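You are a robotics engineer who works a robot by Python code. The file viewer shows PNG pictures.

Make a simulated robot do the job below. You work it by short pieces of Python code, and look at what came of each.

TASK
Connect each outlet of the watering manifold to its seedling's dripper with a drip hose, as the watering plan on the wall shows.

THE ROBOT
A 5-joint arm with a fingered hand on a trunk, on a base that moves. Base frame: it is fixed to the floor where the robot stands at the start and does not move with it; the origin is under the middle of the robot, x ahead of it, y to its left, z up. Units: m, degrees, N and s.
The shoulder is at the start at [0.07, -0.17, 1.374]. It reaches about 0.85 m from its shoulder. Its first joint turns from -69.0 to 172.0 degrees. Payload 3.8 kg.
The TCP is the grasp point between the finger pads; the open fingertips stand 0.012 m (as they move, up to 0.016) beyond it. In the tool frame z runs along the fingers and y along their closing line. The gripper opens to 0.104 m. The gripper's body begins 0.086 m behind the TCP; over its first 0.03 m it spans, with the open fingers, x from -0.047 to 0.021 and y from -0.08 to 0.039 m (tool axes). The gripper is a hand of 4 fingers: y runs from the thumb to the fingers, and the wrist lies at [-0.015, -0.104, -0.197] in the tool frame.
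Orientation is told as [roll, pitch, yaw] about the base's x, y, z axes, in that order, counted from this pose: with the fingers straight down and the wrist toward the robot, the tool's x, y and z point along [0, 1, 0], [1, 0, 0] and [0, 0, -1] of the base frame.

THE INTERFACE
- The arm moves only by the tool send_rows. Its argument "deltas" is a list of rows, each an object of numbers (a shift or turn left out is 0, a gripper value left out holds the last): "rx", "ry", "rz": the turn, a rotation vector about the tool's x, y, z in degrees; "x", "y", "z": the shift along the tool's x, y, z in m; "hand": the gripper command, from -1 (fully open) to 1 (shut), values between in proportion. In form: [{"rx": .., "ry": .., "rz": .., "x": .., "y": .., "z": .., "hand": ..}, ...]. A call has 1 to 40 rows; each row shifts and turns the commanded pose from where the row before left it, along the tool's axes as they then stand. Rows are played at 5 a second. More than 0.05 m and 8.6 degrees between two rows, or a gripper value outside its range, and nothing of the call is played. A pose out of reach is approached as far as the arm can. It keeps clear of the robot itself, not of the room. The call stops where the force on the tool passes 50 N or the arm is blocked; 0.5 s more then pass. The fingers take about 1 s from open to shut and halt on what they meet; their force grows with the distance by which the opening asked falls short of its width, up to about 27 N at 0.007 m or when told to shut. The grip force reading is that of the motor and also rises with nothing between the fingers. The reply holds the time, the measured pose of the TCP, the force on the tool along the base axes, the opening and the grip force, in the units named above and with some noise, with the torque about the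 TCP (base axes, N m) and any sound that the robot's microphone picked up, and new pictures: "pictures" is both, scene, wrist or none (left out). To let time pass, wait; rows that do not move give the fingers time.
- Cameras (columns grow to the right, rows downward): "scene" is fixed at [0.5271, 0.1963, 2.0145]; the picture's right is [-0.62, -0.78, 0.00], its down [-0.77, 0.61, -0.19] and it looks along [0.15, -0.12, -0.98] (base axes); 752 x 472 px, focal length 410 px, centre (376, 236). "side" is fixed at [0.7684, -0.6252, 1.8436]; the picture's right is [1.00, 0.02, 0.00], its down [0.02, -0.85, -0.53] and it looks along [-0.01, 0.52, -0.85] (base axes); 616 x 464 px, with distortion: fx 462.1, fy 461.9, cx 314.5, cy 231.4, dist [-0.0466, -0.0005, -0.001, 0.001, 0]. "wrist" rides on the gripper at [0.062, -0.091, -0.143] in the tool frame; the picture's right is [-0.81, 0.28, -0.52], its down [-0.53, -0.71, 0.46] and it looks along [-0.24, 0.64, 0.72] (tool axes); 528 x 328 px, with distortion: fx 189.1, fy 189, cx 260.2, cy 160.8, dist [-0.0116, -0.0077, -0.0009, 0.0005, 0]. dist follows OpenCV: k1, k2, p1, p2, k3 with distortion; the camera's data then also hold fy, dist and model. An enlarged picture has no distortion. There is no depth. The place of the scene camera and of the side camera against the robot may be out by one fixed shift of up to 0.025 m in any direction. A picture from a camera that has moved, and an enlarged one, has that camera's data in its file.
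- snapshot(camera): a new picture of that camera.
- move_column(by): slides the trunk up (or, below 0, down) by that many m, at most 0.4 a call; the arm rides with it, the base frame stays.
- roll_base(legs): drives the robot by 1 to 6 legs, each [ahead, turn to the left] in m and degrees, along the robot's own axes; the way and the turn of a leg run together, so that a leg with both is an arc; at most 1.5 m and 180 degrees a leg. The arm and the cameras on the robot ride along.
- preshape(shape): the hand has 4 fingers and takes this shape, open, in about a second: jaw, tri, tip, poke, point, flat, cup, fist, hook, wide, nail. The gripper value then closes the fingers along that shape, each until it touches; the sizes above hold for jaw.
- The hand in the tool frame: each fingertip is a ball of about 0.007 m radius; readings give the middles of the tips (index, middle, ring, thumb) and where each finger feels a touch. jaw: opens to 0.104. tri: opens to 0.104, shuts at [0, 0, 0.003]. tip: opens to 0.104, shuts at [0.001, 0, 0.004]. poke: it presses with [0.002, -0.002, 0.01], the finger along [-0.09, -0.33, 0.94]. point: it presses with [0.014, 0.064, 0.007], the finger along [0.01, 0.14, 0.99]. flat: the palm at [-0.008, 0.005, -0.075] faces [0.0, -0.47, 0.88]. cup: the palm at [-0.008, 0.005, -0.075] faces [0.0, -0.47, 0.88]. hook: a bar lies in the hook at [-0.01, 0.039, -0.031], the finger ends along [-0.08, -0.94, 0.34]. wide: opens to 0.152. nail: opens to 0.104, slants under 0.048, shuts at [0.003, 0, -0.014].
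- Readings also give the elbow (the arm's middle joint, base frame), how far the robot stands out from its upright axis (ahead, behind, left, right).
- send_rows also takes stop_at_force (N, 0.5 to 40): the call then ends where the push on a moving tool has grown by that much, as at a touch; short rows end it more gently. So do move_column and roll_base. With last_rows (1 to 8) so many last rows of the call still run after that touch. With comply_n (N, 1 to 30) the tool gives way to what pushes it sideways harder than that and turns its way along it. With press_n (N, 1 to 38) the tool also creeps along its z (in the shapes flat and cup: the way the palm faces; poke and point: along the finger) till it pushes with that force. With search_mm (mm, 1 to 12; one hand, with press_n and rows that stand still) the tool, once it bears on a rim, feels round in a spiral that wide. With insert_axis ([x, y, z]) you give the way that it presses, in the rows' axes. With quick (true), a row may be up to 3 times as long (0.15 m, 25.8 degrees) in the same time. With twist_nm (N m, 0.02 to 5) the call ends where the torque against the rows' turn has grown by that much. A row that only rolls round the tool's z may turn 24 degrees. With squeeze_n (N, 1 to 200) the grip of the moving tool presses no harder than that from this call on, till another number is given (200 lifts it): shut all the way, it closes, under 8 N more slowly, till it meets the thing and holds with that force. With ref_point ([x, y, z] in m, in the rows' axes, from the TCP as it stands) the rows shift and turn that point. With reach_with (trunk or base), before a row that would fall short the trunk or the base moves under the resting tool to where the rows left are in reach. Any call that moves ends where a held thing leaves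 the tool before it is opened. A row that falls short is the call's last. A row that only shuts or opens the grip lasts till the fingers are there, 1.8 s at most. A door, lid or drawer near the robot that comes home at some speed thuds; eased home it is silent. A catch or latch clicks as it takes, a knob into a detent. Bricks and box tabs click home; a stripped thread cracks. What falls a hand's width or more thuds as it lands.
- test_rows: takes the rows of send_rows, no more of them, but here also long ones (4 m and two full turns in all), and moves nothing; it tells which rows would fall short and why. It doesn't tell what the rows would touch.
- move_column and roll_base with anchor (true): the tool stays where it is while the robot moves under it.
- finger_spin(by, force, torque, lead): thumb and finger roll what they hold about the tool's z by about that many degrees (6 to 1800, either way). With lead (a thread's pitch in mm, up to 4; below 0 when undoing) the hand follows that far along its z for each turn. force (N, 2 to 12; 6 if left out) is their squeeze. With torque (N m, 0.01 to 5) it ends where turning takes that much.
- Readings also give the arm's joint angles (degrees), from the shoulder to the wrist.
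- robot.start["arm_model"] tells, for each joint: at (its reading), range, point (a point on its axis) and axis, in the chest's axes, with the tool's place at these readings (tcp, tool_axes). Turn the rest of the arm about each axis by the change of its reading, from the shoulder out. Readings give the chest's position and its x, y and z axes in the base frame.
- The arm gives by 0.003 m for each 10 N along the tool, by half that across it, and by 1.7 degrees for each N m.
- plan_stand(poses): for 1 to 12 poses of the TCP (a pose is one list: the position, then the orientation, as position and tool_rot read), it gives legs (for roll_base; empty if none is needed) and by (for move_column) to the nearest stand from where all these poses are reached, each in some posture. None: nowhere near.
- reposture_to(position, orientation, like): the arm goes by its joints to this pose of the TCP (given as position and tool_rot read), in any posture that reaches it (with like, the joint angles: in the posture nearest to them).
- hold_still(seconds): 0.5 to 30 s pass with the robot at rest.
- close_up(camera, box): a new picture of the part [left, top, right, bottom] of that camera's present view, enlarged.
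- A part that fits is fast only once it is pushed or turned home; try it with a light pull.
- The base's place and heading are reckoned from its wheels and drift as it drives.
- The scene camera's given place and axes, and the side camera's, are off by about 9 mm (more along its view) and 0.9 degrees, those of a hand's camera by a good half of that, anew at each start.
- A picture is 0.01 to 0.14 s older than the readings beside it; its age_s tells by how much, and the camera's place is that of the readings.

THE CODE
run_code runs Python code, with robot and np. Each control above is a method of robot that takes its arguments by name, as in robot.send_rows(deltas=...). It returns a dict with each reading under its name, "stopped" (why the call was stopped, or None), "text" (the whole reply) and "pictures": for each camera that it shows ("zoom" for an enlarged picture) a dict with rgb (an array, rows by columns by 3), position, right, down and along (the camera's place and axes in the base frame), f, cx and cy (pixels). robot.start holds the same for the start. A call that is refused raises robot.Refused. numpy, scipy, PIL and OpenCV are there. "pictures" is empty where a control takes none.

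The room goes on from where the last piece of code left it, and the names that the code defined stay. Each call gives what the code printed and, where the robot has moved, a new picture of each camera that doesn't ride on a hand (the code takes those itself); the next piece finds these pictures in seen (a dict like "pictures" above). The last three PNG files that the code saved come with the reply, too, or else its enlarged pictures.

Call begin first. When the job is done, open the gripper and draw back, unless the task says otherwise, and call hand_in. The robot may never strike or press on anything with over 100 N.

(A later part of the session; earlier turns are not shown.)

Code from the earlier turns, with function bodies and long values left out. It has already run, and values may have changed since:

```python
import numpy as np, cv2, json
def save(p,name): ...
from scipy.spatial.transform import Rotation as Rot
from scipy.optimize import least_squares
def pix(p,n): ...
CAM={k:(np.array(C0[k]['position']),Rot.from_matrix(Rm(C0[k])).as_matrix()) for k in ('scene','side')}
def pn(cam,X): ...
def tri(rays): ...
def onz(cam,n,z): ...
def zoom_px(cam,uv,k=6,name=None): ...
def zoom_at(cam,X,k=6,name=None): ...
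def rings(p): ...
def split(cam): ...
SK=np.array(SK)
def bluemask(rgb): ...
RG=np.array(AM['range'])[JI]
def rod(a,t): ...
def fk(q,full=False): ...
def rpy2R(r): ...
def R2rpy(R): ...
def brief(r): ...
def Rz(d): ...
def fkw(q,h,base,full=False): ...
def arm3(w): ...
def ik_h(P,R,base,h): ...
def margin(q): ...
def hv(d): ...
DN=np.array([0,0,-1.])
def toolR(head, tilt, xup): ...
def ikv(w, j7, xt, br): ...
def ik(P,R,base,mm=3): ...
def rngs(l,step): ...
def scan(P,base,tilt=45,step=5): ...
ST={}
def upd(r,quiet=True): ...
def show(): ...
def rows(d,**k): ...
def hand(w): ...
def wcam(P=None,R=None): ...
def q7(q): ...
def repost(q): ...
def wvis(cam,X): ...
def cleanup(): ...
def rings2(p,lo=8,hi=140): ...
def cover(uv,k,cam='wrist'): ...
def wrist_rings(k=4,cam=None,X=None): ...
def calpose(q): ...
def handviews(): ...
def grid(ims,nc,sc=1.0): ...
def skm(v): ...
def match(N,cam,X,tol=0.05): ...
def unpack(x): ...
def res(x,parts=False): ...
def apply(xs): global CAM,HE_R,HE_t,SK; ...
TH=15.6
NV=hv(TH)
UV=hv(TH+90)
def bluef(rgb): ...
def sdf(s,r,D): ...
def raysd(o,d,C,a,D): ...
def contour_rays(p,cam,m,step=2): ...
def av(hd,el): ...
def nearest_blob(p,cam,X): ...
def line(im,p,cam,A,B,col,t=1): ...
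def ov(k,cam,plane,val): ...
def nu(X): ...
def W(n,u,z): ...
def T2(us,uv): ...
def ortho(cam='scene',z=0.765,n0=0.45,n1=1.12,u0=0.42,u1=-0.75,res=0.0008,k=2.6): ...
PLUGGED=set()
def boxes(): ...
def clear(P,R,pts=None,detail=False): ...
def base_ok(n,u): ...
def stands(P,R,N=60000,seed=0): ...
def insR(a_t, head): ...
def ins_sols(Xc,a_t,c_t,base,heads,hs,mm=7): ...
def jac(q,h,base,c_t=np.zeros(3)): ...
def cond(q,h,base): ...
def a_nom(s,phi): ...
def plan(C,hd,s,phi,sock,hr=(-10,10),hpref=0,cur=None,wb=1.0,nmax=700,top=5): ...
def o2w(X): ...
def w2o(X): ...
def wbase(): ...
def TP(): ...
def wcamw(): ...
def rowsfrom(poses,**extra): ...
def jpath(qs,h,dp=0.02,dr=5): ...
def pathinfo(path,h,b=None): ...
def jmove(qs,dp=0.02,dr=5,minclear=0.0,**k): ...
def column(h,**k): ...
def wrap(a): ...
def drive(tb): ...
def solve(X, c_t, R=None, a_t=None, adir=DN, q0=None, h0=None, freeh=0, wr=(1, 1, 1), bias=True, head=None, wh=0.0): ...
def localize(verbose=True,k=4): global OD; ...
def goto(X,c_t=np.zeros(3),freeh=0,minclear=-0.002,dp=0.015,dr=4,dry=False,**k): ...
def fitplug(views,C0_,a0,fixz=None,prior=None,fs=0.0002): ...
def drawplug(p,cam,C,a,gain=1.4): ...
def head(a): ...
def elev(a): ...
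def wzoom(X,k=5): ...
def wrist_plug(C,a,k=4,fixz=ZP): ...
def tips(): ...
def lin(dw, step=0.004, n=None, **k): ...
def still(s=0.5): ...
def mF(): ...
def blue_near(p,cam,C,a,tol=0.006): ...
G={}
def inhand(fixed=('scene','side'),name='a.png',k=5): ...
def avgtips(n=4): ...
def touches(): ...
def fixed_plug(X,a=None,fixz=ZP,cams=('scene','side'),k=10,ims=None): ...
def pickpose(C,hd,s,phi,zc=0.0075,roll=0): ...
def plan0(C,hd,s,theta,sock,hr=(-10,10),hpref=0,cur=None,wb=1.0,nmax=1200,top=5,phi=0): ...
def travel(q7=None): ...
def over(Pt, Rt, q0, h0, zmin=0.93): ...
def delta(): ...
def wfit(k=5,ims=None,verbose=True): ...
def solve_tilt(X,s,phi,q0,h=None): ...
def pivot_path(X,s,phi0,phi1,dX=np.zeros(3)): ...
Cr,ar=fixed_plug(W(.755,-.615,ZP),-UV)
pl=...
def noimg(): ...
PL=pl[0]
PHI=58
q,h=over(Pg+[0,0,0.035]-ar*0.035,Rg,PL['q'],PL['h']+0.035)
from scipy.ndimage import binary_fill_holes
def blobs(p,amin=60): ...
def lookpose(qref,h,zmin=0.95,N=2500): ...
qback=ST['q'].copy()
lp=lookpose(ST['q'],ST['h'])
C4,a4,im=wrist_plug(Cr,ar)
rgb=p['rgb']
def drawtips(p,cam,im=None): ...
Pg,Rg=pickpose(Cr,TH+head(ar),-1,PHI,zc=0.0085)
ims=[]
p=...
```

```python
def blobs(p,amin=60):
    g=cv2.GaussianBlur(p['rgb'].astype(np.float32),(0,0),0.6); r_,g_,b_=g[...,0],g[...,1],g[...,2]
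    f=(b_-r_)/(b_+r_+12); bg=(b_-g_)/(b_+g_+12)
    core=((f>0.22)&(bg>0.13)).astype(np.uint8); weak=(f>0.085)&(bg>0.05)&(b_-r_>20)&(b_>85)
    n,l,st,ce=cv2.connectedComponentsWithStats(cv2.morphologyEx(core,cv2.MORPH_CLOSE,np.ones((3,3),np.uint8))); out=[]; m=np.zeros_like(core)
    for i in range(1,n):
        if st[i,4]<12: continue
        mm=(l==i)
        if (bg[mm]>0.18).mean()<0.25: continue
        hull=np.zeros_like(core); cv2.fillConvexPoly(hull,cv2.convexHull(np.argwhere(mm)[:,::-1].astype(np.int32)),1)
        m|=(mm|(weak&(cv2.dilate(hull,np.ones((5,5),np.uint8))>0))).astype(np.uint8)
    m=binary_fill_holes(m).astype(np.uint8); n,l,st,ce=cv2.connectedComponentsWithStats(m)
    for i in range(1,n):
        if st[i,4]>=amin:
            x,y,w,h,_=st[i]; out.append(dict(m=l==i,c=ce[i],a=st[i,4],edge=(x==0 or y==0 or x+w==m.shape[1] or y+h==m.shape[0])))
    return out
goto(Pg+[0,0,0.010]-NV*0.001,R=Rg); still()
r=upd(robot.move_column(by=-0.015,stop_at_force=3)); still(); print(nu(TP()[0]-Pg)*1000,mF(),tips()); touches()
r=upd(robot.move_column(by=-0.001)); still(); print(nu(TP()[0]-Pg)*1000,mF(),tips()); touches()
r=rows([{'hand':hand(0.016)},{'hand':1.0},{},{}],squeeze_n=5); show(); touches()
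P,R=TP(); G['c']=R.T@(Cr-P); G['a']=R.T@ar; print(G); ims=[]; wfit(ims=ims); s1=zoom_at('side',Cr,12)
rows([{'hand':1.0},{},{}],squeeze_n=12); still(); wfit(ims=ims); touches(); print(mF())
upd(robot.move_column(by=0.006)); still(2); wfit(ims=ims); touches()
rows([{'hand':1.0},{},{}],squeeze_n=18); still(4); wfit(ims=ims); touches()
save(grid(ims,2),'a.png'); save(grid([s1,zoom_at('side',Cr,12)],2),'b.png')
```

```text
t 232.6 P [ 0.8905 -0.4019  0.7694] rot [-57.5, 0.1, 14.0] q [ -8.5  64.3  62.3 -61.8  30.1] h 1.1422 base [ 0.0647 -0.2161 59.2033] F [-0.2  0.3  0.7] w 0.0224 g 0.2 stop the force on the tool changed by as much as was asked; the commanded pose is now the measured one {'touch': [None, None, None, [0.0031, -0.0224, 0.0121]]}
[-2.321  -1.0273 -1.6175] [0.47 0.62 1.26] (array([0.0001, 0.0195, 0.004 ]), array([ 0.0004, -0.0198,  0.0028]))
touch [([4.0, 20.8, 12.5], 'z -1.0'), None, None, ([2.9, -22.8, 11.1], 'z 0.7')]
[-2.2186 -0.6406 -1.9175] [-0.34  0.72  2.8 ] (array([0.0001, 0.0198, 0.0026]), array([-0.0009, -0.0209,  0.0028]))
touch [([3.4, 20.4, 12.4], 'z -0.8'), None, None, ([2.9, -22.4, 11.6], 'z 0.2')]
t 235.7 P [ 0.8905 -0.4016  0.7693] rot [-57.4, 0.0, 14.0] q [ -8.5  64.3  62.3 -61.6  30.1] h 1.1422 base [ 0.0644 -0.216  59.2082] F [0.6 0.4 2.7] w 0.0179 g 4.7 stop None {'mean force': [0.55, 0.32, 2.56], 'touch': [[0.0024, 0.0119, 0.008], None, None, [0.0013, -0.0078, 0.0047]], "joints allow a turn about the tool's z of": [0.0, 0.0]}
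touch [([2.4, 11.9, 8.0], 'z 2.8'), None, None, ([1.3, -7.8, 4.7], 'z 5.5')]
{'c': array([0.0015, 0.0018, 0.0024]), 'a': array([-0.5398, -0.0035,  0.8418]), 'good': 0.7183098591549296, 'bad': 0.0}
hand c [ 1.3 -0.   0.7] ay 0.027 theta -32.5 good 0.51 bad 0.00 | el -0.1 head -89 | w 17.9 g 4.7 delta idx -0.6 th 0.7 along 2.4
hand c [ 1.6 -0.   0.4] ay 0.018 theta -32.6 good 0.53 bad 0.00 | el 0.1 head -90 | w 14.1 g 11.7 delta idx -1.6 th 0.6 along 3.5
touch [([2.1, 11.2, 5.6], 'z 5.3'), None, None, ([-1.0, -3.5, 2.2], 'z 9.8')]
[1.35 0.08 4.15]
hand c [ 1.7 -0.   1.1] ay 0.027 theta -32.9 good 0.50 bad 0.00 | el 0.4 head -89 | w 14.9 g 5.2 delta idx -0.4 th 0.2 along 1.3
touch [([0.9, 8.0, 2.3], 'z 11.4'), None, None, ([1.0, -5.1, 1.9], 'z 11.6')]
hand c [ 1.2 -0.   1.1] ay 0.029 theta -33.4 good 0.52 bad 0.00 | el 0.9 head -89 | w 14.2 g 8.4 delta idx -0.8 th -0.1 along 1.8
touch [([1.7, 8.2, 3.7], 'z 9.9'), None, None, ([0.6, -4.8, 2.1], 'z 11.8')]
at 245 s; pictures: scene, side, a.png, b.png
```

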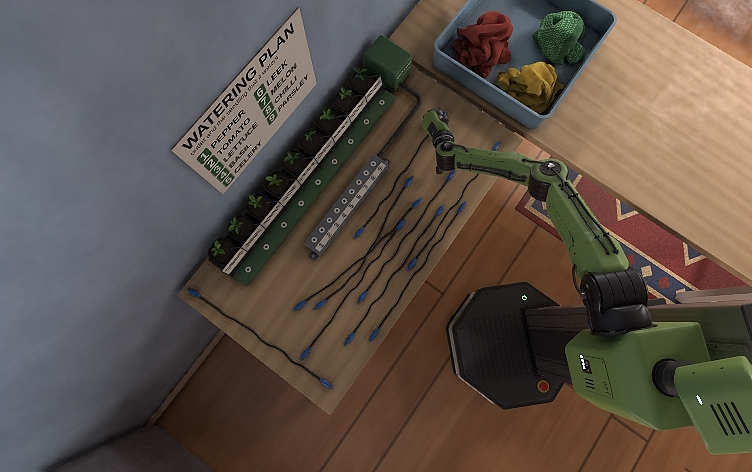

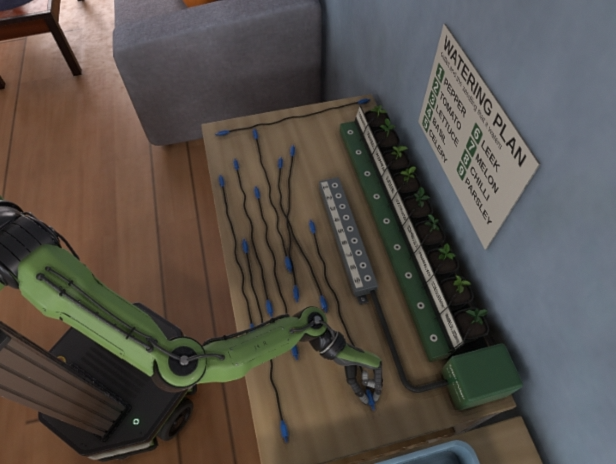

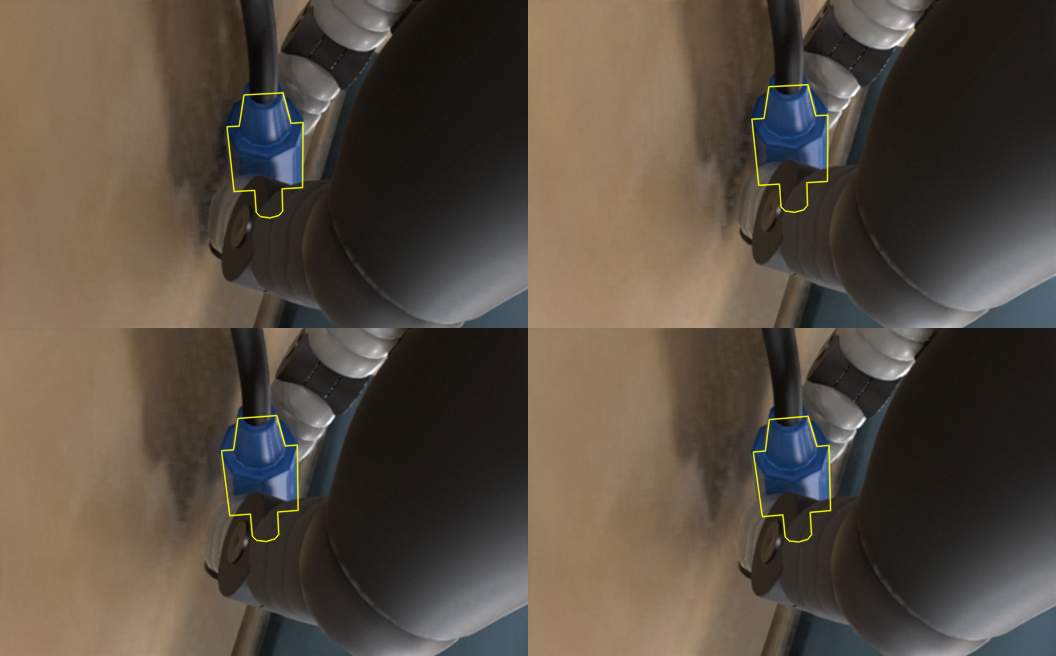

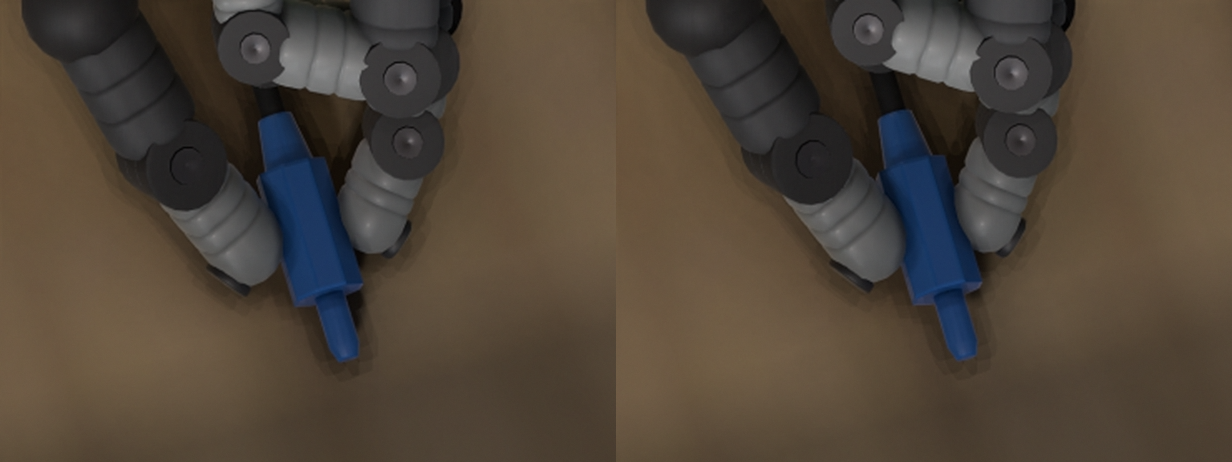

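```python
def grip(sq,n=3): return rows([{'hand':1.0}]+[{}]*(n-1),squeeze_n=sq)
upd(robot.move_column(by=-0.005,stop_at_force=2)); rows([{'hand':hand(0.023)},{},{}]); upd(robot.move_column(by=0.004)); still()
C5,a5=fixed_plug(Cr,ar,cams=('side',))
Pg,Rg=pickpose(C5-a5*0.004,TH+head(a5),-1,PHI,zc=0.0085)
goto(Pg+[0,0,0.004]+NV*0.001,R=Rg); still(); print(nu(TP()[0]-Pg)*1000)
r=upd(robot.move_column(by=-0.008,stop_at_force=2)); still(); print(nu(TP()[0]-Pg)*1000,mF()); touches()
r=rows([{'hand':hand(0.016)},{'hand':1.0},{},{}],squeeze_n=6); touches()
P,R=TP(); G['c']=R.T@(C5-P); G['a']=R.T@a5; ims=[]; wfit(ims=ims)
upd(robot.move_column(by=0.006)); still(); wfit(); touches()
for sq in (12,20,200):
    grip(sq); print(ST['r']['text'][-200:].split('\n')[-1],ST['r']['gripper_force'],ST['w']); still(2); wfit(ims=ims); touches()
save(grid(ims,2),'a.png'); save(zoom_at('side',C5,12),'b.png')
```

```text
plug [ 0.7606 -0.6185  0.7667] head -90.0 el -0.1 good 0.93 bad 0.00 ['side']
[1.4539 1.373  4.5304]
t 251.2 P [ 0.8933 -0.3965  0.7688] rot [-57.8, 0.5, 15.1] q [ -8.1  64.4  62.7 -61.6  28.9] h 1.139 base [ 0.0657 -0.2153 59.2033] F [ 0.7 -0.6  1.6] w 0.0225 g 0.0 stop the force on the tool changed by as much as was asked; the commanded pose is now the measured one {'touch': [[0.0038, 0.0203, 0.0123], None, None, [0.0036, -0.0226, 0.0119]]}
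[ 1.977   0.6139 -1.7696] [-0.09 -0.14  1.72]
touch [([3.5, 20.0, 13.0], 'z -1.1'), None, None, ([3.9, -22.8, 11.8], 'z -0.6')]
touch [([2.9, 10.9, 9.4], 'z 1.2'), None, None, ([1.0, -7.8, 3.1], 'z 6.2')]
hand c [-2.3 -0.1  7.8] ay 0.028 theta -32.5 good 0.48 bad 0.00 | el 0.3 head -88 | w 18.0 g 3.0 delta idx 0.5 th 1.6 along -5.9
hand c [-2.6 -0.1  8.6] ay 0.038 theta -35.7 good 0.47 bad 0.00 | el 3.3 head -88 | w 14.2 g 2.8 delta idx 0.3 th 1.7 along -6.3
touch [([1.0, 6.5, 3.0], 'z 11.4'), None, None, ([-0.5, -8.1, 2.1], 'z 13.3')]
chest axes: [[0.512, 0.859, 0.0], [-0.859, 0.512, 0.0003], [0.0003, -0.0002, 1.0]] 5.3 0.0116
hand c [-2.1 -0.1  8.4] ay 0.025 theta -34.9 good 0.50 bad 0.00 | el 2.6 head -88 | w 11.6 g 5.3 delta idx 0.8 th 1.5 along -5.8
touch [([1.1, 5.5, 4.1], 'z 10.8'), None, None, ([0.4, -6.9, 3.4], 'z 11.9')]
chest axes: [[0.512, 0.859, 0.0], [-0.859, 0.512, 0.0003], [0.0003, -0.0002, 1.0]] 8.9 0.0098
hand c [-2.3 -0.1  8.7] ay 0.019 theta -35.2 good 0.50 bad 0.00 | el 2.9 head -89 | w 9.8 g 8.8 delta idx -0.1 th 1.5 along -6.2
touch [([1.4, 6.5, 3.5], 'z 10.9'), None, None, ([1.4, -7.6, 2.4], 'z 11.6')]
chest axes: [[0.512, 0.859, 0.0], [-0.859, 0.512, 0.0003], [0.0003, -0.0002, 1.0]] 11.9 0.0097
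hand c [-1.6 -0.1  8.2] ay 0.021 theta -34.3 good 0.49 bad 0.00 | el 2.0 head -89 | w 9.7 g 12.2 delta idx -0.6 th 0.9 along -5.9
touch [([0.9, 5.5, 4.7], 'z 10.7'), None, None, ([1.5, -6.9, 2.5], 'z 11.4')]
at 263 s; pictures: scene, side, a.png, b.png
```

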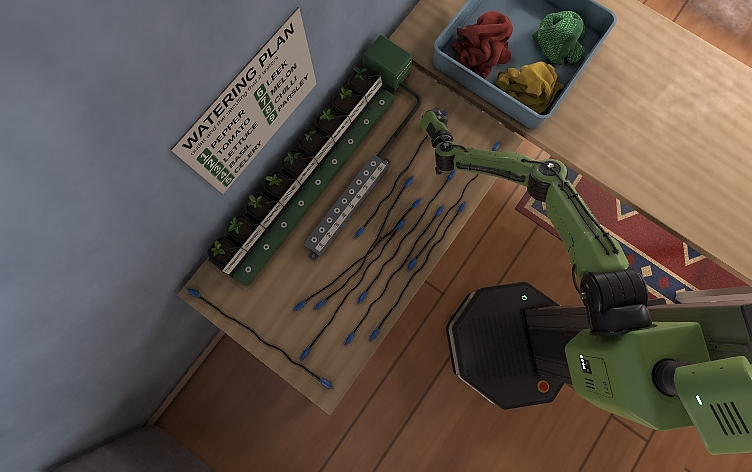

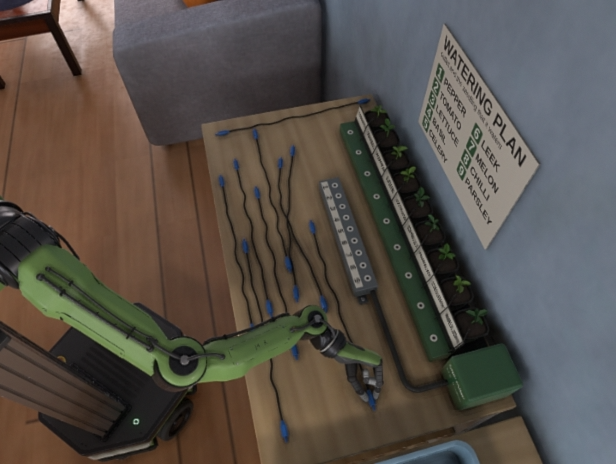

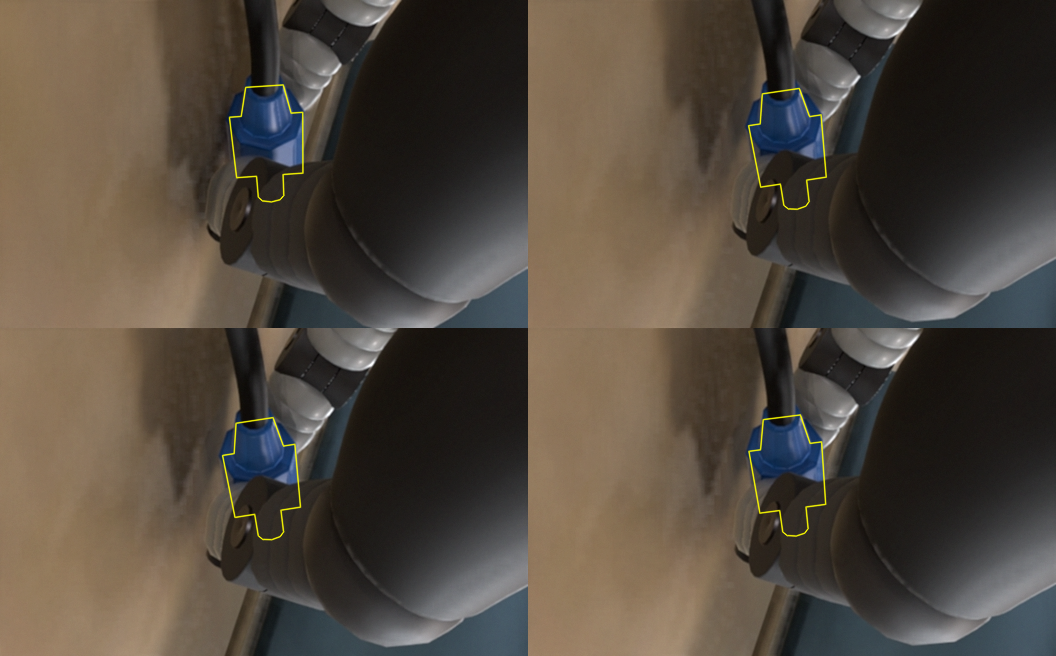

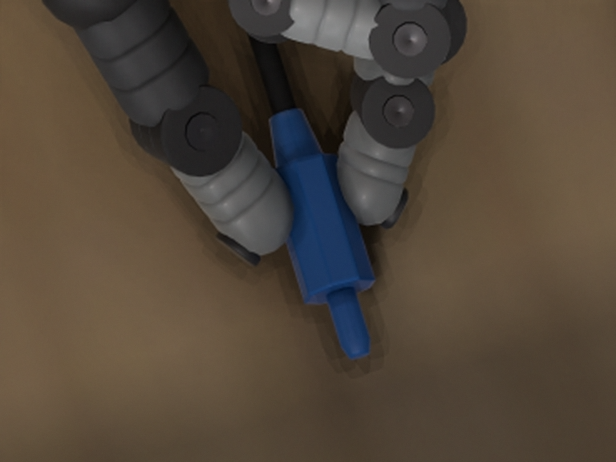

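```python
TIPL=0.0242
def tipt(): return G['c']+G['a']*TIPL
def inspose(X,hd,q0,h0,freeh=0.1,wh=0.3,bias=True):
    return solve(X,tipt(),a_t=G['a'],q0=q0,h0=h0,freeh=freeh,head=hd,wh=wh,bias=bias)
def toolhead(R=None):
    R=TP()[1] if R is None else R; return head(R[:,2])
column(ST['h']+0.045); still(); wfit()
q2,h2,P2,R2=inspose(SK[8]+[0,0,0.012],17,PL['q2'],PL['h2']); print(q2,h2,toolhead(R2),ST['h'])
qm,hm,Pm,Rm2=inspose(W(.77,-.46,0.80),17,q2,ST['h'],freeh=0); print(qm,toolhead(Rm2))
path=jpath([ST['q'],qm],ST['h']); print([(nu(fkw(q,ST['h'],wbase())[0]).round(3).tolist()) for q in path[::3]], pathinfo(path,ST['h']))
```

```text
hand c [-1.5 -0.1  8.3] ay -0.000 theta -34.6 good 0.50 bad 0.00 | el 2.4 head -90 | w 9.7 g 12.1 delta idx 0.9 th 0.5 along -4.8
[ 21.718   48.5607  72.2603 -79.6762 116.4777] 1.163640404697294 16.62849152969062 1.1872
[  16.2675   51.4698   68.1853 -100.2412  144.9416] -21.52932325608208
[[0.764, -0.611, 0.819], [0.762, -0.595, 0.812], [0.761, -0.578, 0.806], [0.761, -0.56, 0.803], [0.763, -0.543, 0.802], [0.765, -0.525, 0.803], [0.767, -0.509, 0.806], [0.769, -0.494, 0.811], [0.77, -0.479, 0.817], [0.769, -0.466, 0.825]] (np.float64(0.038550944158851526), np.float64(0.8019545880556858))
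at 264 s; pictures: scene, side, 459_zoom.png
```

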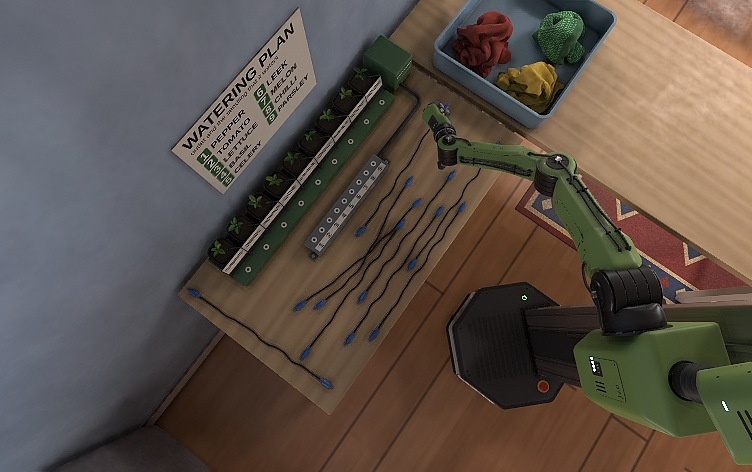

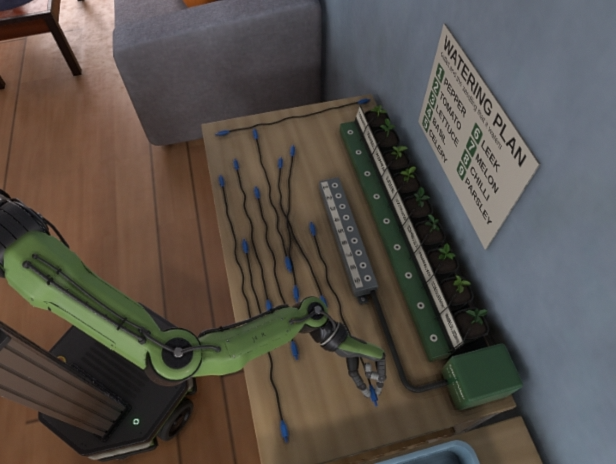

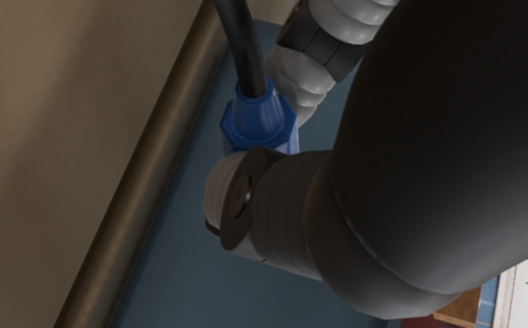

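```python
qm,hm,Pm,Rm2=inspose(W(.79,-.43,0.805),17,q2,ST['h'],freeh=0); print(qm,toolhead(Rm2))
q0=ST['q'].copy(); ims=[]; sv=[]
for t in (0.35,0.7,1.0):
    r=jmove([q0+(qm-q0)*t],dp=0.01,dr=3,minclear=0.005); still(); 
    if wfit(ims=ims) is None: break
    sv.append(zoom_at('side',TP()[0]+UV*0.03,5))
show(); save(grid(ims,3),'a.png'); save(grid(sv,3,0.85),'b.png'); inhand(name='c.png')
```

```text
[ 15.2699  51.4315  71.725  -94.1944 137.8529] -9.559786787960007
hand c [-1.9 -0.2  7.5] ay 0.028 theta -36.1 good 0.51 bad 0.00 | el -27.0 head -110 | w 9.6 g 12.1 delta idx 0.2 th 1.3 along -4.7
hand c [-1.8 -0.1  7.5] ay 0.031 theta -35.3 good 0.54 bad 0.00 | el -60.9 head -124 | w 9.6 g 13.0 delta idx 0.3 th 2.3 along -4.7
hand c [-2.   0.   9.1] ay 0.004 theta -33.9 good 0.40 bad 0.00 | el -89.5 head -49 | w 9.6 g 12.3 delta idx 0.9 th 2.8 along -6.2
t 276.6 P [ 0.8695 -0.2129  0.8363] rot [34.3, -0.1, -84.3] q [ 15.4  51.4  71.7 -94.4 137.4] h 1.1872 base [ 0.0673 -0.2151 59.2033] F [0.  0.8 0.8] w 0.0096 g 12.3 stop None {'mean force': [-0.07, 0.02, -0.04], 'touch': [[0.0004, 0.0054, 0.0039], None, None, [0.0012, -0.0075, 0.0035]]}
in hand c [-2.1 -0.   9.2] a [-0.557  0.001  0.831] theta -33.8 good 0.40 bad 0.00 | world el -89.5 head -30.0
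   all 3 views: c [-1.7 -0.8  8. ] a [-0.577  0.003  0.817] good 0.42 bad 0.00
at 277 s; pictures: scene, side, a.png, b.png, c.png
```

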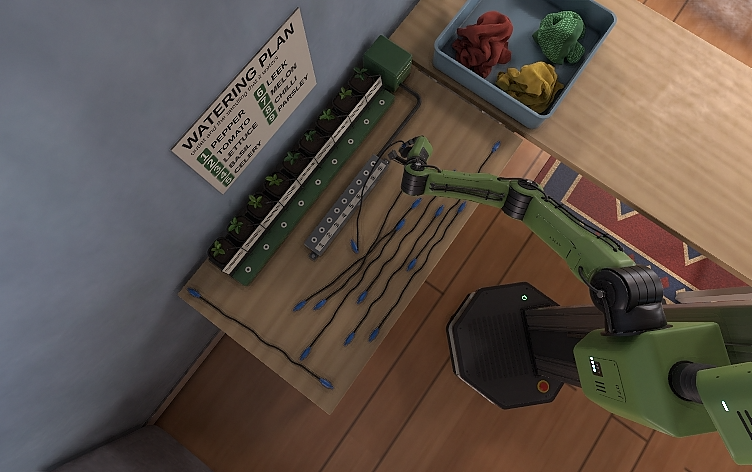

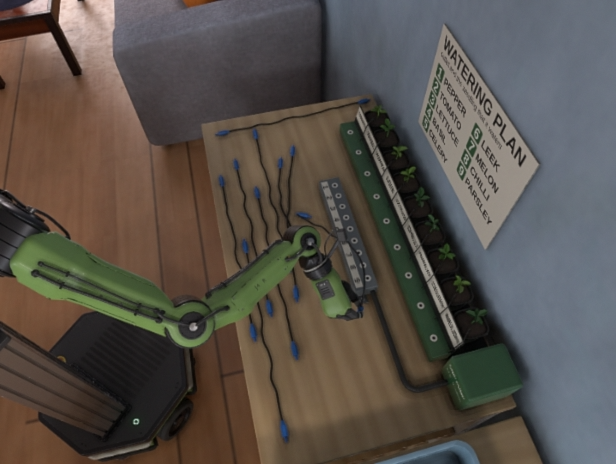

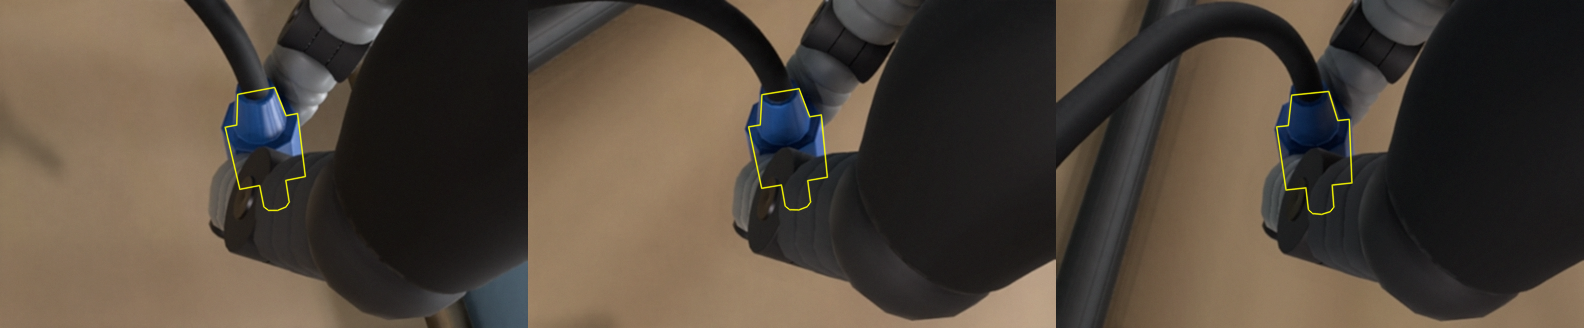

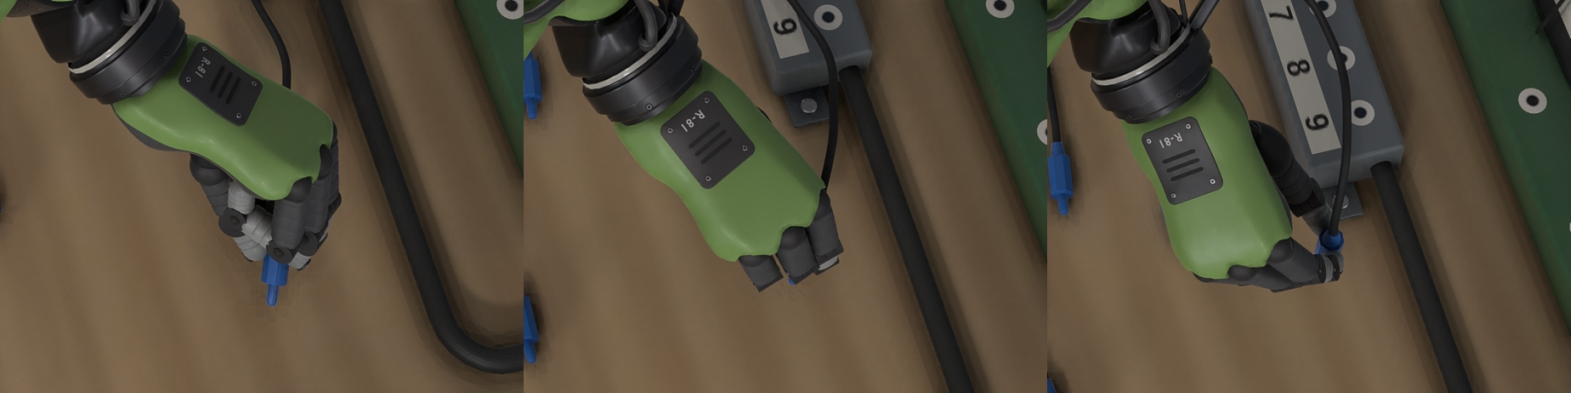

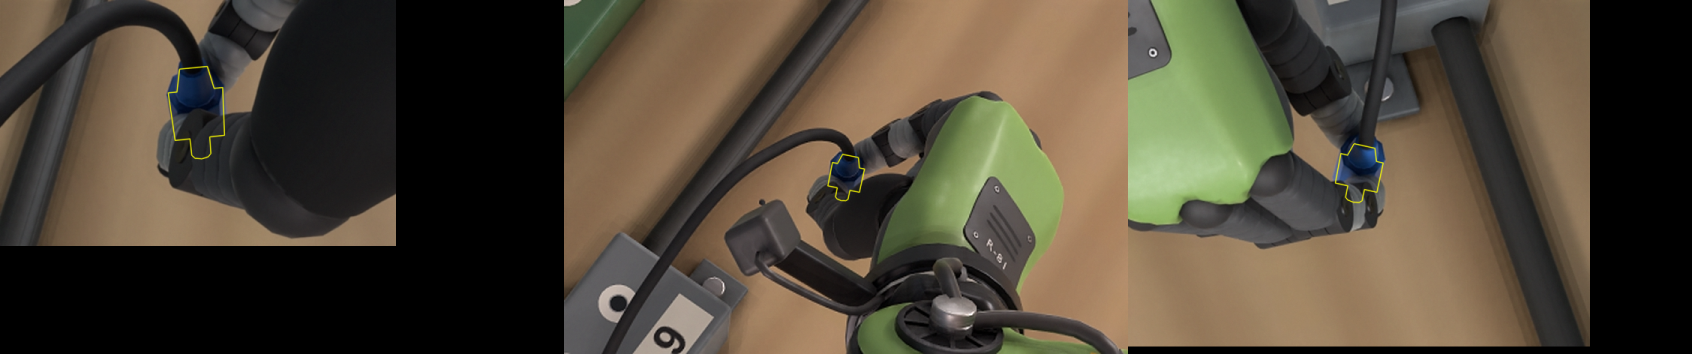

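```python
G['c']=np.array([-0.0019,-0.0003,0.008]); G['a']=np.array([-np.sin(np.radians(35)),0.015,np.cos(np.radians(35))]); G['a']/=np.linalg.norm(G['a'])
def tipw(): P,R=TP(); return P+R@tipt()
def align(X,hd,freeh=0,n=2,tol=0.0005,minclear=-0.002,**k):
    for i in range(n):
        r=goto(X,tipt(),freeh=freeh if i==0 else 0,a_t=G['a'],head=hd,wh=0.3 if (i==0 and freeh) else 0,minclear=minclear,dp=0.008,dr=3,**k)
        still()
        if np.linalg.norm(tipw()-X)<tol: break
    print('tip err',(nu(tipw()-X)*1000).round(1),'tilt %.1f H %.0f'%(90+elev(TP()[1]@G['a']),toolhead()),'q',ST['q'],'h',ST['h'],'F',mF())
S=SK[8]
align(S+[0,0,0.02],10,freeh=0.1,n=1); localize(k=5)
align(S+[0,0,0.008],10)
def views3(name='a.png',k=12,X=None):
    P,R=TP(); C=P+R@G['c']; a=R@G['a']; X=C if X is None else X; ims=[]
    cam,p=wzoom(X,4); ims.append(drawplug(p,cam,C,a))
    for c in CAM: p=zoom_at(c,X,k); ims.append(drawplug(p,c,C,a))
    save(grid([cv2.resize(i,(int(i.shape[1]*340/i.shape[0]),340),interpolation=cv2.INTER_AREA) for i in ims],3),name)
views3(); save(robot.snapshot(camera='wrist')['pictures']['wrist'],'b.png')
```

```text
tip err [-1.3 -0.2  0.4] tilt 0.2 H 12 q [ 27.9  50.7  76.3 -91.  115.7] h 1.1061 F [-0.14  0.45 -0.04]
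loc 5 of 5 shift [ 0.0021  0.0011 -0.0345] rms 0.38 pose fix [0.0008 0.0004 0.0366] [-0.0267 -0.0142  0.0002] OD [0.0032 0.001  0.7382]
tip err [-0.1 -0.4  0.5] tilt 0.1 H 13 q [ 26.5  50.2  76.1 -89.8 116.8] h 1.1061 F [ 0.17 -0.27 -0.28]
at 285 s; pictures: scene, side, a.png, b.png
```

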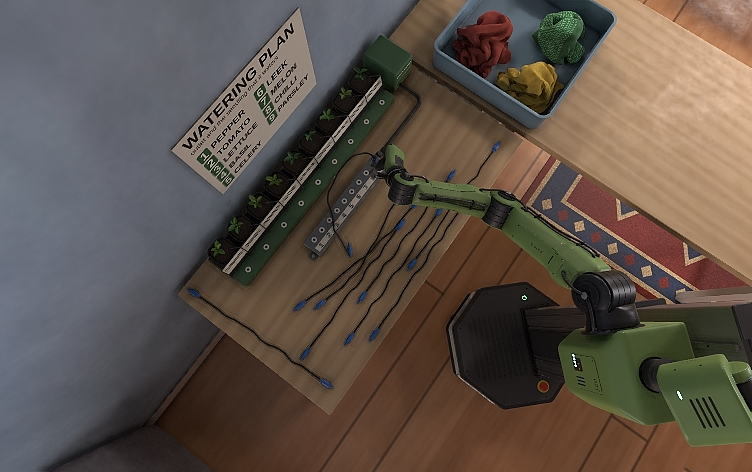

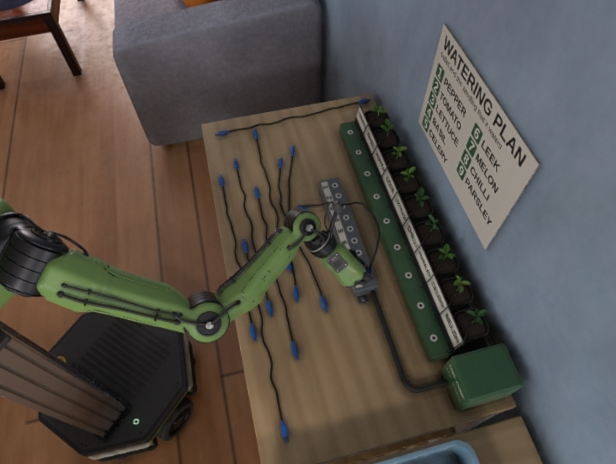

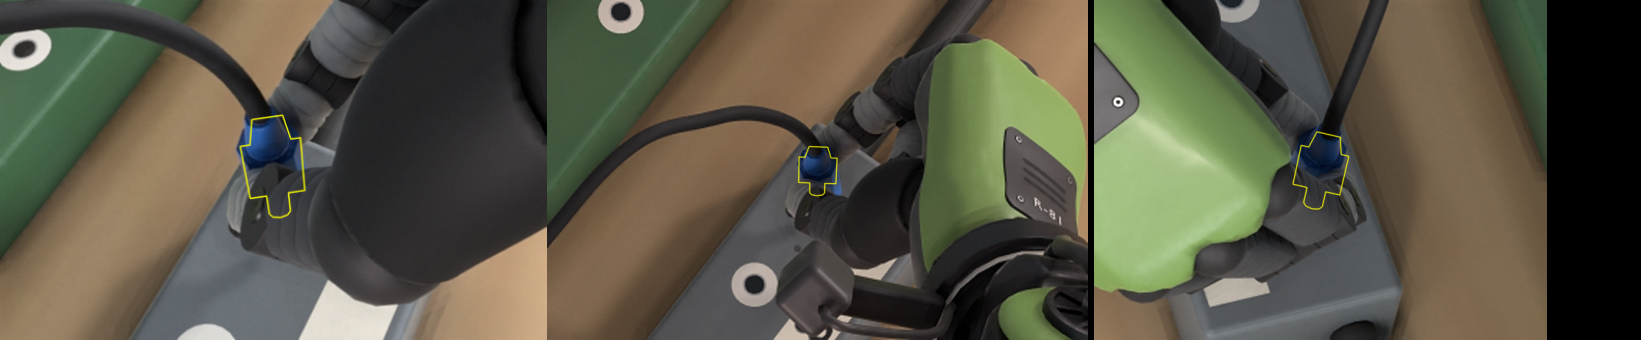

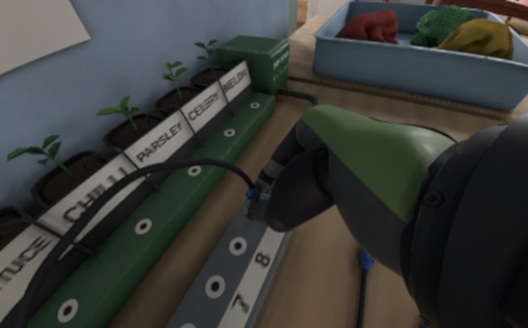

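```python
def fit3(name='a.png',apply=True,kf=16,show_=True):
    P,R=TP(); C=P+R@G['c']; a=R@G['a']; views=[]; allv=[]
    cam,p=wzoom(C,6); allv.append((cam,p))
    for c in CAM: allv.append((c,zoom_at(c,C,kf)))
    for c,p in allv:
        m=blue_near(p,c,C,a,0.004)
        if m.sum()>400: views.append((c,p,m))
    i,t=tips(); pin=(i+t)/2; d0=G['c']-pin; al0=d0@G['a']
    def prior(C,a): ct=R.T@(C-P); at=R.T@a; return [ct[1]/0.001,at[1]/0.06]
    C1,a1,g,bad=fitplug(views,C,a,prior=prior,fs=0.0003); c,at=R.T@(C1-P),R.T@a1
    if apply: G['c'],G['a']=c,at
    print('fit3 (%d views) c %s ay %.3f theta %.1f good %.2f bad %.2f tilt %.1f'%(len(views),(c*1000).round(1),at[1],np.degrees(np.arctan2(at[0],at[2])),g,bad,90+elev(a1)),delta())
    if show_:
        ims=[]
        for cc,p in allv:
            im=drawplug(p,cc,C1,a1,2.0)
            for v in views:
                if v[1] is p: cv2.drawContours(im,cv2.findContours(v[2].astype(np.uint8),cv2.RETR_EXTERNAL,cv2.CHAIN_APPROX_NONE)[0],-1,(255,0,0),1)
            H,Wd=im.shape[:2]; ims.append(im[H//2-160:H//2+160,Wd//2-200:Wd//2+200])
        save(grid(ims,3),name)
fit3(); wfit(); show()
```

```text
fit3 (3 views) c [-2.9 -1.4  7. ] ay 0.019 theta -41.3 good 0.37 bad 0.00 tilt 6.2 delta idx -0.5 th 1.7 along -4.9
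hand c [-2.7 -0.1  8.1] ay 0.020 theta -40.9 good 0.41 bad 0.00 | el -84.2 head -166 | w 9.6 g 12.2 delta idx 0.3 th 2.5 along -5.6
t 284.9 P [ 0.8938 -0.1146  0.8362] rot [35.1, 0.9, -63.7] q [ 26.5  50.2  76.1 -89.8 116.8] h 1.1061 base [ 0.066  -0.2154 59.2033] F [-1.  -0.4  0.5] w 0.0096 g 12.2 stop None {'mean force': [0.17, -0.27, -0.28], 'touch': [[0.0009, 0.0065, 0.004], None, None, [0.0007, -0.0074, 0.0033]]}
at 285 s; pictures: a.png
```

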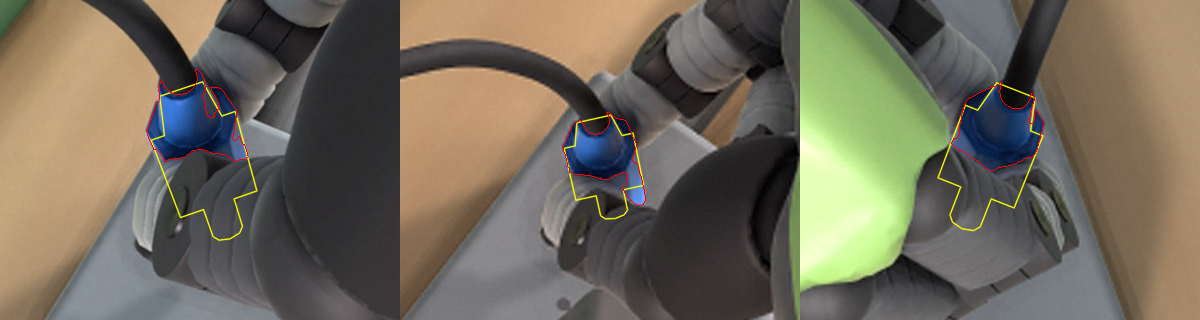

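```python
G['c'][1]=-0.0006
align(S+[0,0,0.005],10); wfit(); G['c'][1]=-0.0006
align(S+[0,0,0.004],10)
def depth(): return (S[2]-tipw()[2])*1000
def state(tag=''):
    print(tag,'depth %.1f'%depth(),'lat',(nu(tipw()-S)[:2]*1000).round(1),'F nu',nu(mF()).round(1),'w %.1f g %.1f'%(ST['w']*1000,ST['r']['gripper_force']),ST['r'].get('heard',''))
def push(by,f):
    r=robot.move_column(by=-by,stop_at_force=f); hd=r.get('heard',''); st=r['stopped']; F=r['contact_force']; r['stopped']=None; upd(r); still(); state('push %s %s Fz %.1f'%('stop' if st else 'free',hd,F[2])); return st,hd
push(0.012,2.5); fit3()
```

```text
tip err [-1.1  0.9 -0.2] tilt 0.2 H 13 q [ 21.2  51.6  80.  -86.1 123.9] h 1.1061 F [-0.39 -0.12 -0.26]
hand c [-2.7 -0.1  8.3] ay 0.017 theta -40.7 good 0.42 bad 0.00 | el -89.7 head 16 | w 9.6 g 12.0 delta idx 0.4 th 2.6 along -5.7
tip err [-1.1 -2.   1.1] tilt 0.2 H 13 q [ 21.4  51.6  79.7 -86.4 124. ] h 1.1061 F [ 0.06  0.01 -0.51]
push stop  Fz 0.3 depth 1.3 lat [ 0.5 -0.7] F nu [-0.2 -0.4  0.8] w 9.7 g 12.1 
fit3 (3 views) c [-2.5 -1.6  5. ] ay 0.036 theta -43.3 good 0.33 bad 0.01 tilt 2.7 delta idx -1.5 th -1.8 along -3.2
at 291 s; pictures: scene, side, a.png
```

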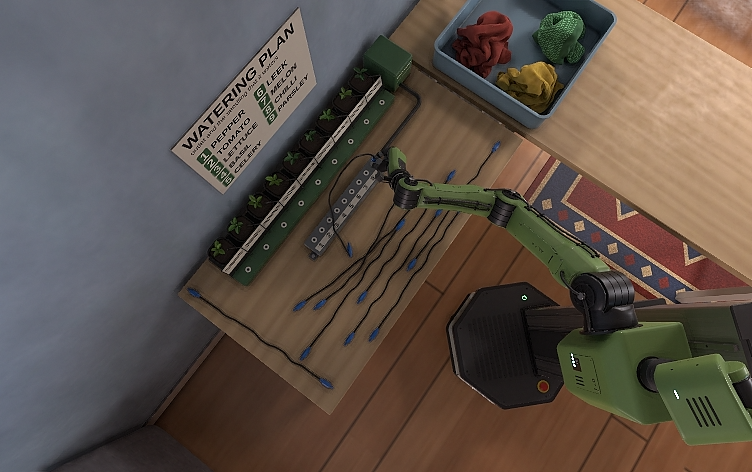

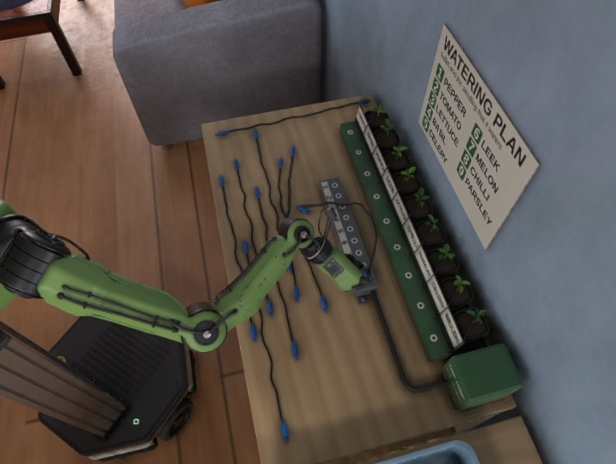

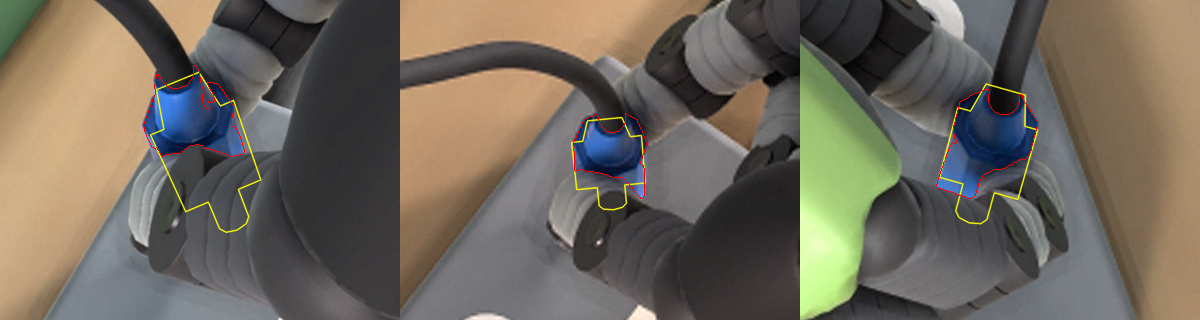

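```python
def vispose(k=5,maxn=6,verbose=True):
    # true tool pose in the world from free rings seen by the hand camera
    P,R=TP(); cam=wcamw(); free=np.array([i for i in range(18) if i not in PLUGGED]); X=SK[free]; v,_=wvis(cam,X); L=np.linalg.norm(X-cam[0],axis=1); v&=L<0.4
    if v.sum()==0: return None
    sel=np.nonzero(v)[0][np.argsort(L[v])][:maxn]; N,ps=wrist_rings(k,cam,X[sel])
    if len(N)==0: return None
    D=np.linalg.norm(N[:,None]-pn(cam,X)[None],axis=2); idx=D.argmin(1); ok=D.min(1)*L[idx]<0.008
    if not ok.any(): return None
    def un(x): return P+x[:3]*1e-3,Rot.from_rotvec(x[3:]*1e-3).as_matrix()@R
    f=lambda x: np.r_[(pn(wcam(*un(x)),X[idx[ok]])-N[ok]).ravel()/0.0006,x[:3]/[2.5,2.5,1.0],x[3:]/[2,2,4]]
    s=least_squares(f,np.zeros(6),loss='soft_l1')
    if verbose: print('vis',free[idx[ok]].tolist(),'dP nu',nu(s.x[:3]).round(1),'dR',np.degrees(s.x[3:]*1e-3).round(2),'rms %.2f'%np.std(s.fun[:-6]))
    return un(s.x)
wfit(); Pv,Rv=vispose(); print((nu(Pv+Rv@tipt()-S)*1000).round(1)); show(); touches()
cam,p=wzoom(S+[0,0,0.02],3); save(p,'a.png'); cleanup()
```

```text
hand c [-2.4 -0.1  8.1] ay 0.022 theta -40.9 good 0.48 bad 0.00 | el -89.8 head -146 | w 9.7 g 12.1 delta idx 0.5 th 0.1 along -5.4
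vis [6, 7, 15, 16, 14] dP nu [-2.1  0.5  0.2] dR [-0.01  0.03 -0.01] rms 0.30
[-1.5 -0.9 -0.8]
t 291.0 P [ 0.8944 -0.1152  0.8268] rot [40.8, 1.2, -63.7] q [ 21.5  51.6  79.8 -86.4 124. ] h 1.1001 base [ 0.0657 -0.2162 59.2033] F [-0.2  0.1  1.1] w 0.0097 g 12.1 stop None {'mean force': [-0.1, -0.47, 0.77], 'touch': [[0.001, 0.0062, 0.0042], None, None, [0.0001, -0.0075, 0.0027]]}
touch [([1.0, 6.2, 4.2], 'z 63.9'), None, None, ([0.1, -7.5, 2.7], 'z 64.8')]
at 291 s; pictures: a.png
```

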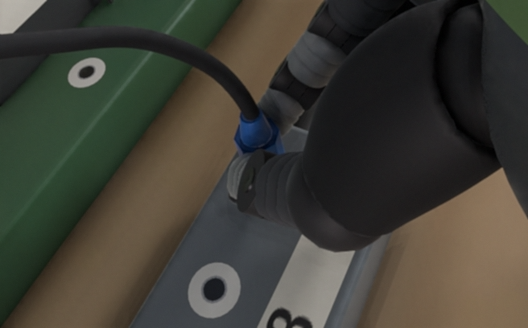

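```python
VB=np.zeros(3)
def vtip(verbose=True):
    global VB
    v=vispose(verbose=False)
    if v is not None: VB=v[0]+v[1]@tipt()-tipw()
    e=tipw()+VB-S
    if verbose: print('vtip lat',(nu(e)[:2]*1000).round(1),'depth %.1f'%(-e[2]*1000),'(rings)' if v is not None else '(no rings)')
    return e
def nudge(dw,keep=False):
    P,R=TP(); r=goto(tipw()+dw,tipt(),a_t=G['a'],adir=(R@G['a'] if keep else DN),dp=0.004,dr=2,minclear=-0.02); still(); return r
e=vtip(); nudge(-e*[1,1,0]+[0,0,0.0005]); state(); vtip()
push(0.006,3); wfit(); vtip()
cam,p=wzoom(S+[0,0,0.02],3); save(p,'a.png'); cleanup()
```

```text
vtip lat [-1.5 -0.8] depth 0.8 (rings)
 depth -1.4 lat [ 0.7 -0.5] F nu [-0.2 -0.1  0.4] w 9.6 g 12.2 
vtip lat [-0.4 -0.3] depth 0.0 (rings)
push stop  Fz -0.1 depth 3.4 lat [ 0.4 -0.8] F nu [-0.2  0.2  0.3] w 9.2 g 12.5 
hand c [-2.  -0.1  8.1] ay 0.030 theta -41.4 good 0.46 bad 0.00 | el -89.3 head -134 | w 9.2 g 12.5 delta idx -0.2 th 1.0 along -6.2
vtip lat [-0.4 -0.6] depth 3.9 (rings)
at 294 s; pictures: scene, side, a.png
```

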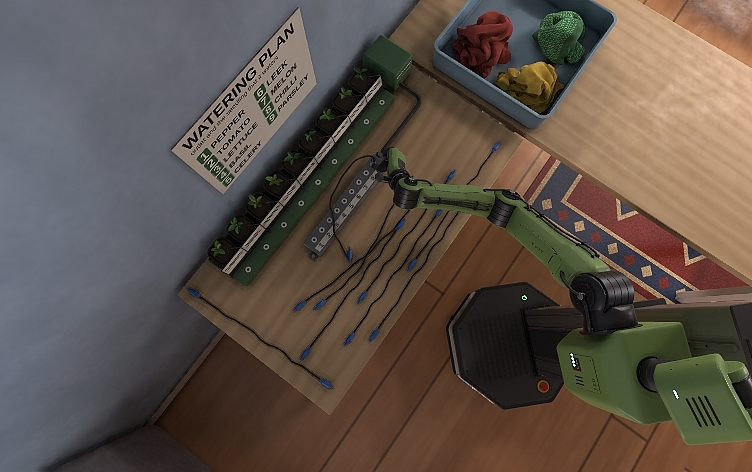

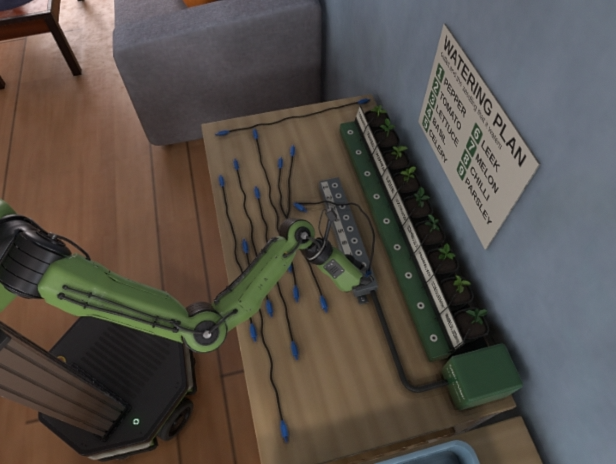

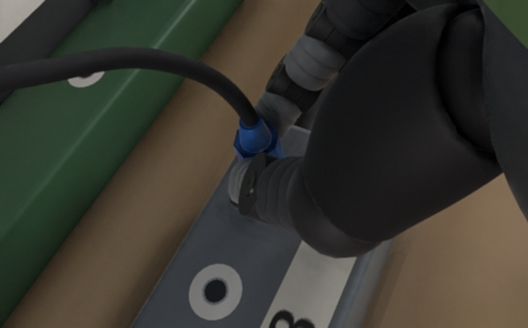

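```python
for f in (5,7,9):
    st,hd=push(0.008,f); wfit(); e=vtip(); touches()
    if -e[2]>0.0115: break
cam,p=wzoom(S+[0,0,0.02],3); save(p,'a.png'); cleanup()
```

```text
push stop  Fz -0.7 depth 7.6 lat [ 1.8 -2.6] F nu [ 0.4 -1.   0.9] w 8.6 g 12.0 
hand c [-1.8 -0.1  7.6] ay 0.024 theta -40.7 good 0.53 bad 0.00 | el -89.8 head -11 | w 8.6 g 12.0 delta idx -0.0 th 1.5 along -6.0
vtip lat [ 0.3 -1.4] depth 6.8 (rings)
touch [([0.5, 5.6, 4.1], 'z 56.8'), None, None, ([1.5, -7.0, 3.5], 'z 58.2')]
push stop  Fz 2.6 depth 8.1 lat [1.8 0.4] F nu [-0.4 -1.   4.5] w 8.1 g 26.9 
hand c [-1.4 -0.2  6.5] ay 0.042 theta -42.2 good 0.54 bad 0.00 | el -88.3 head -126 | w 8.1 g 26.9 delta idx -0.4 th 1.2 along -4.1
vtip lat [ 0.1 -1. ] depth 7.5 (rings)
touch [([1.3, 7.2, 3.8], 'z 56.5'), None, None, ([0.7, -7.3, 2.5], 'z 57.4')]
push free snap Fz 8.3 depth 11.3 lat [ 0.7 -0.6] F nu [-0.2 -2.   9.1] w 7.3 g 26.8 
hand c [-0.6 -0.2  5.8] ay 0.038 theta -41.6 good 0.53 bad 0.00 | el -88.9 head -105 | w 7.3 g 26.8 delta idx -0.4 th 0.2 along -3.9
vtip lat [-0.2 -0.7] depth 11.0 (rings)
touch [([1.8, 7.2, 3.8], 'z 52.6'), None, None, ([2.5, -6.2, 1.7], 'z 54.9')]
at 299 s; pictures: scene, side, a.png
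```

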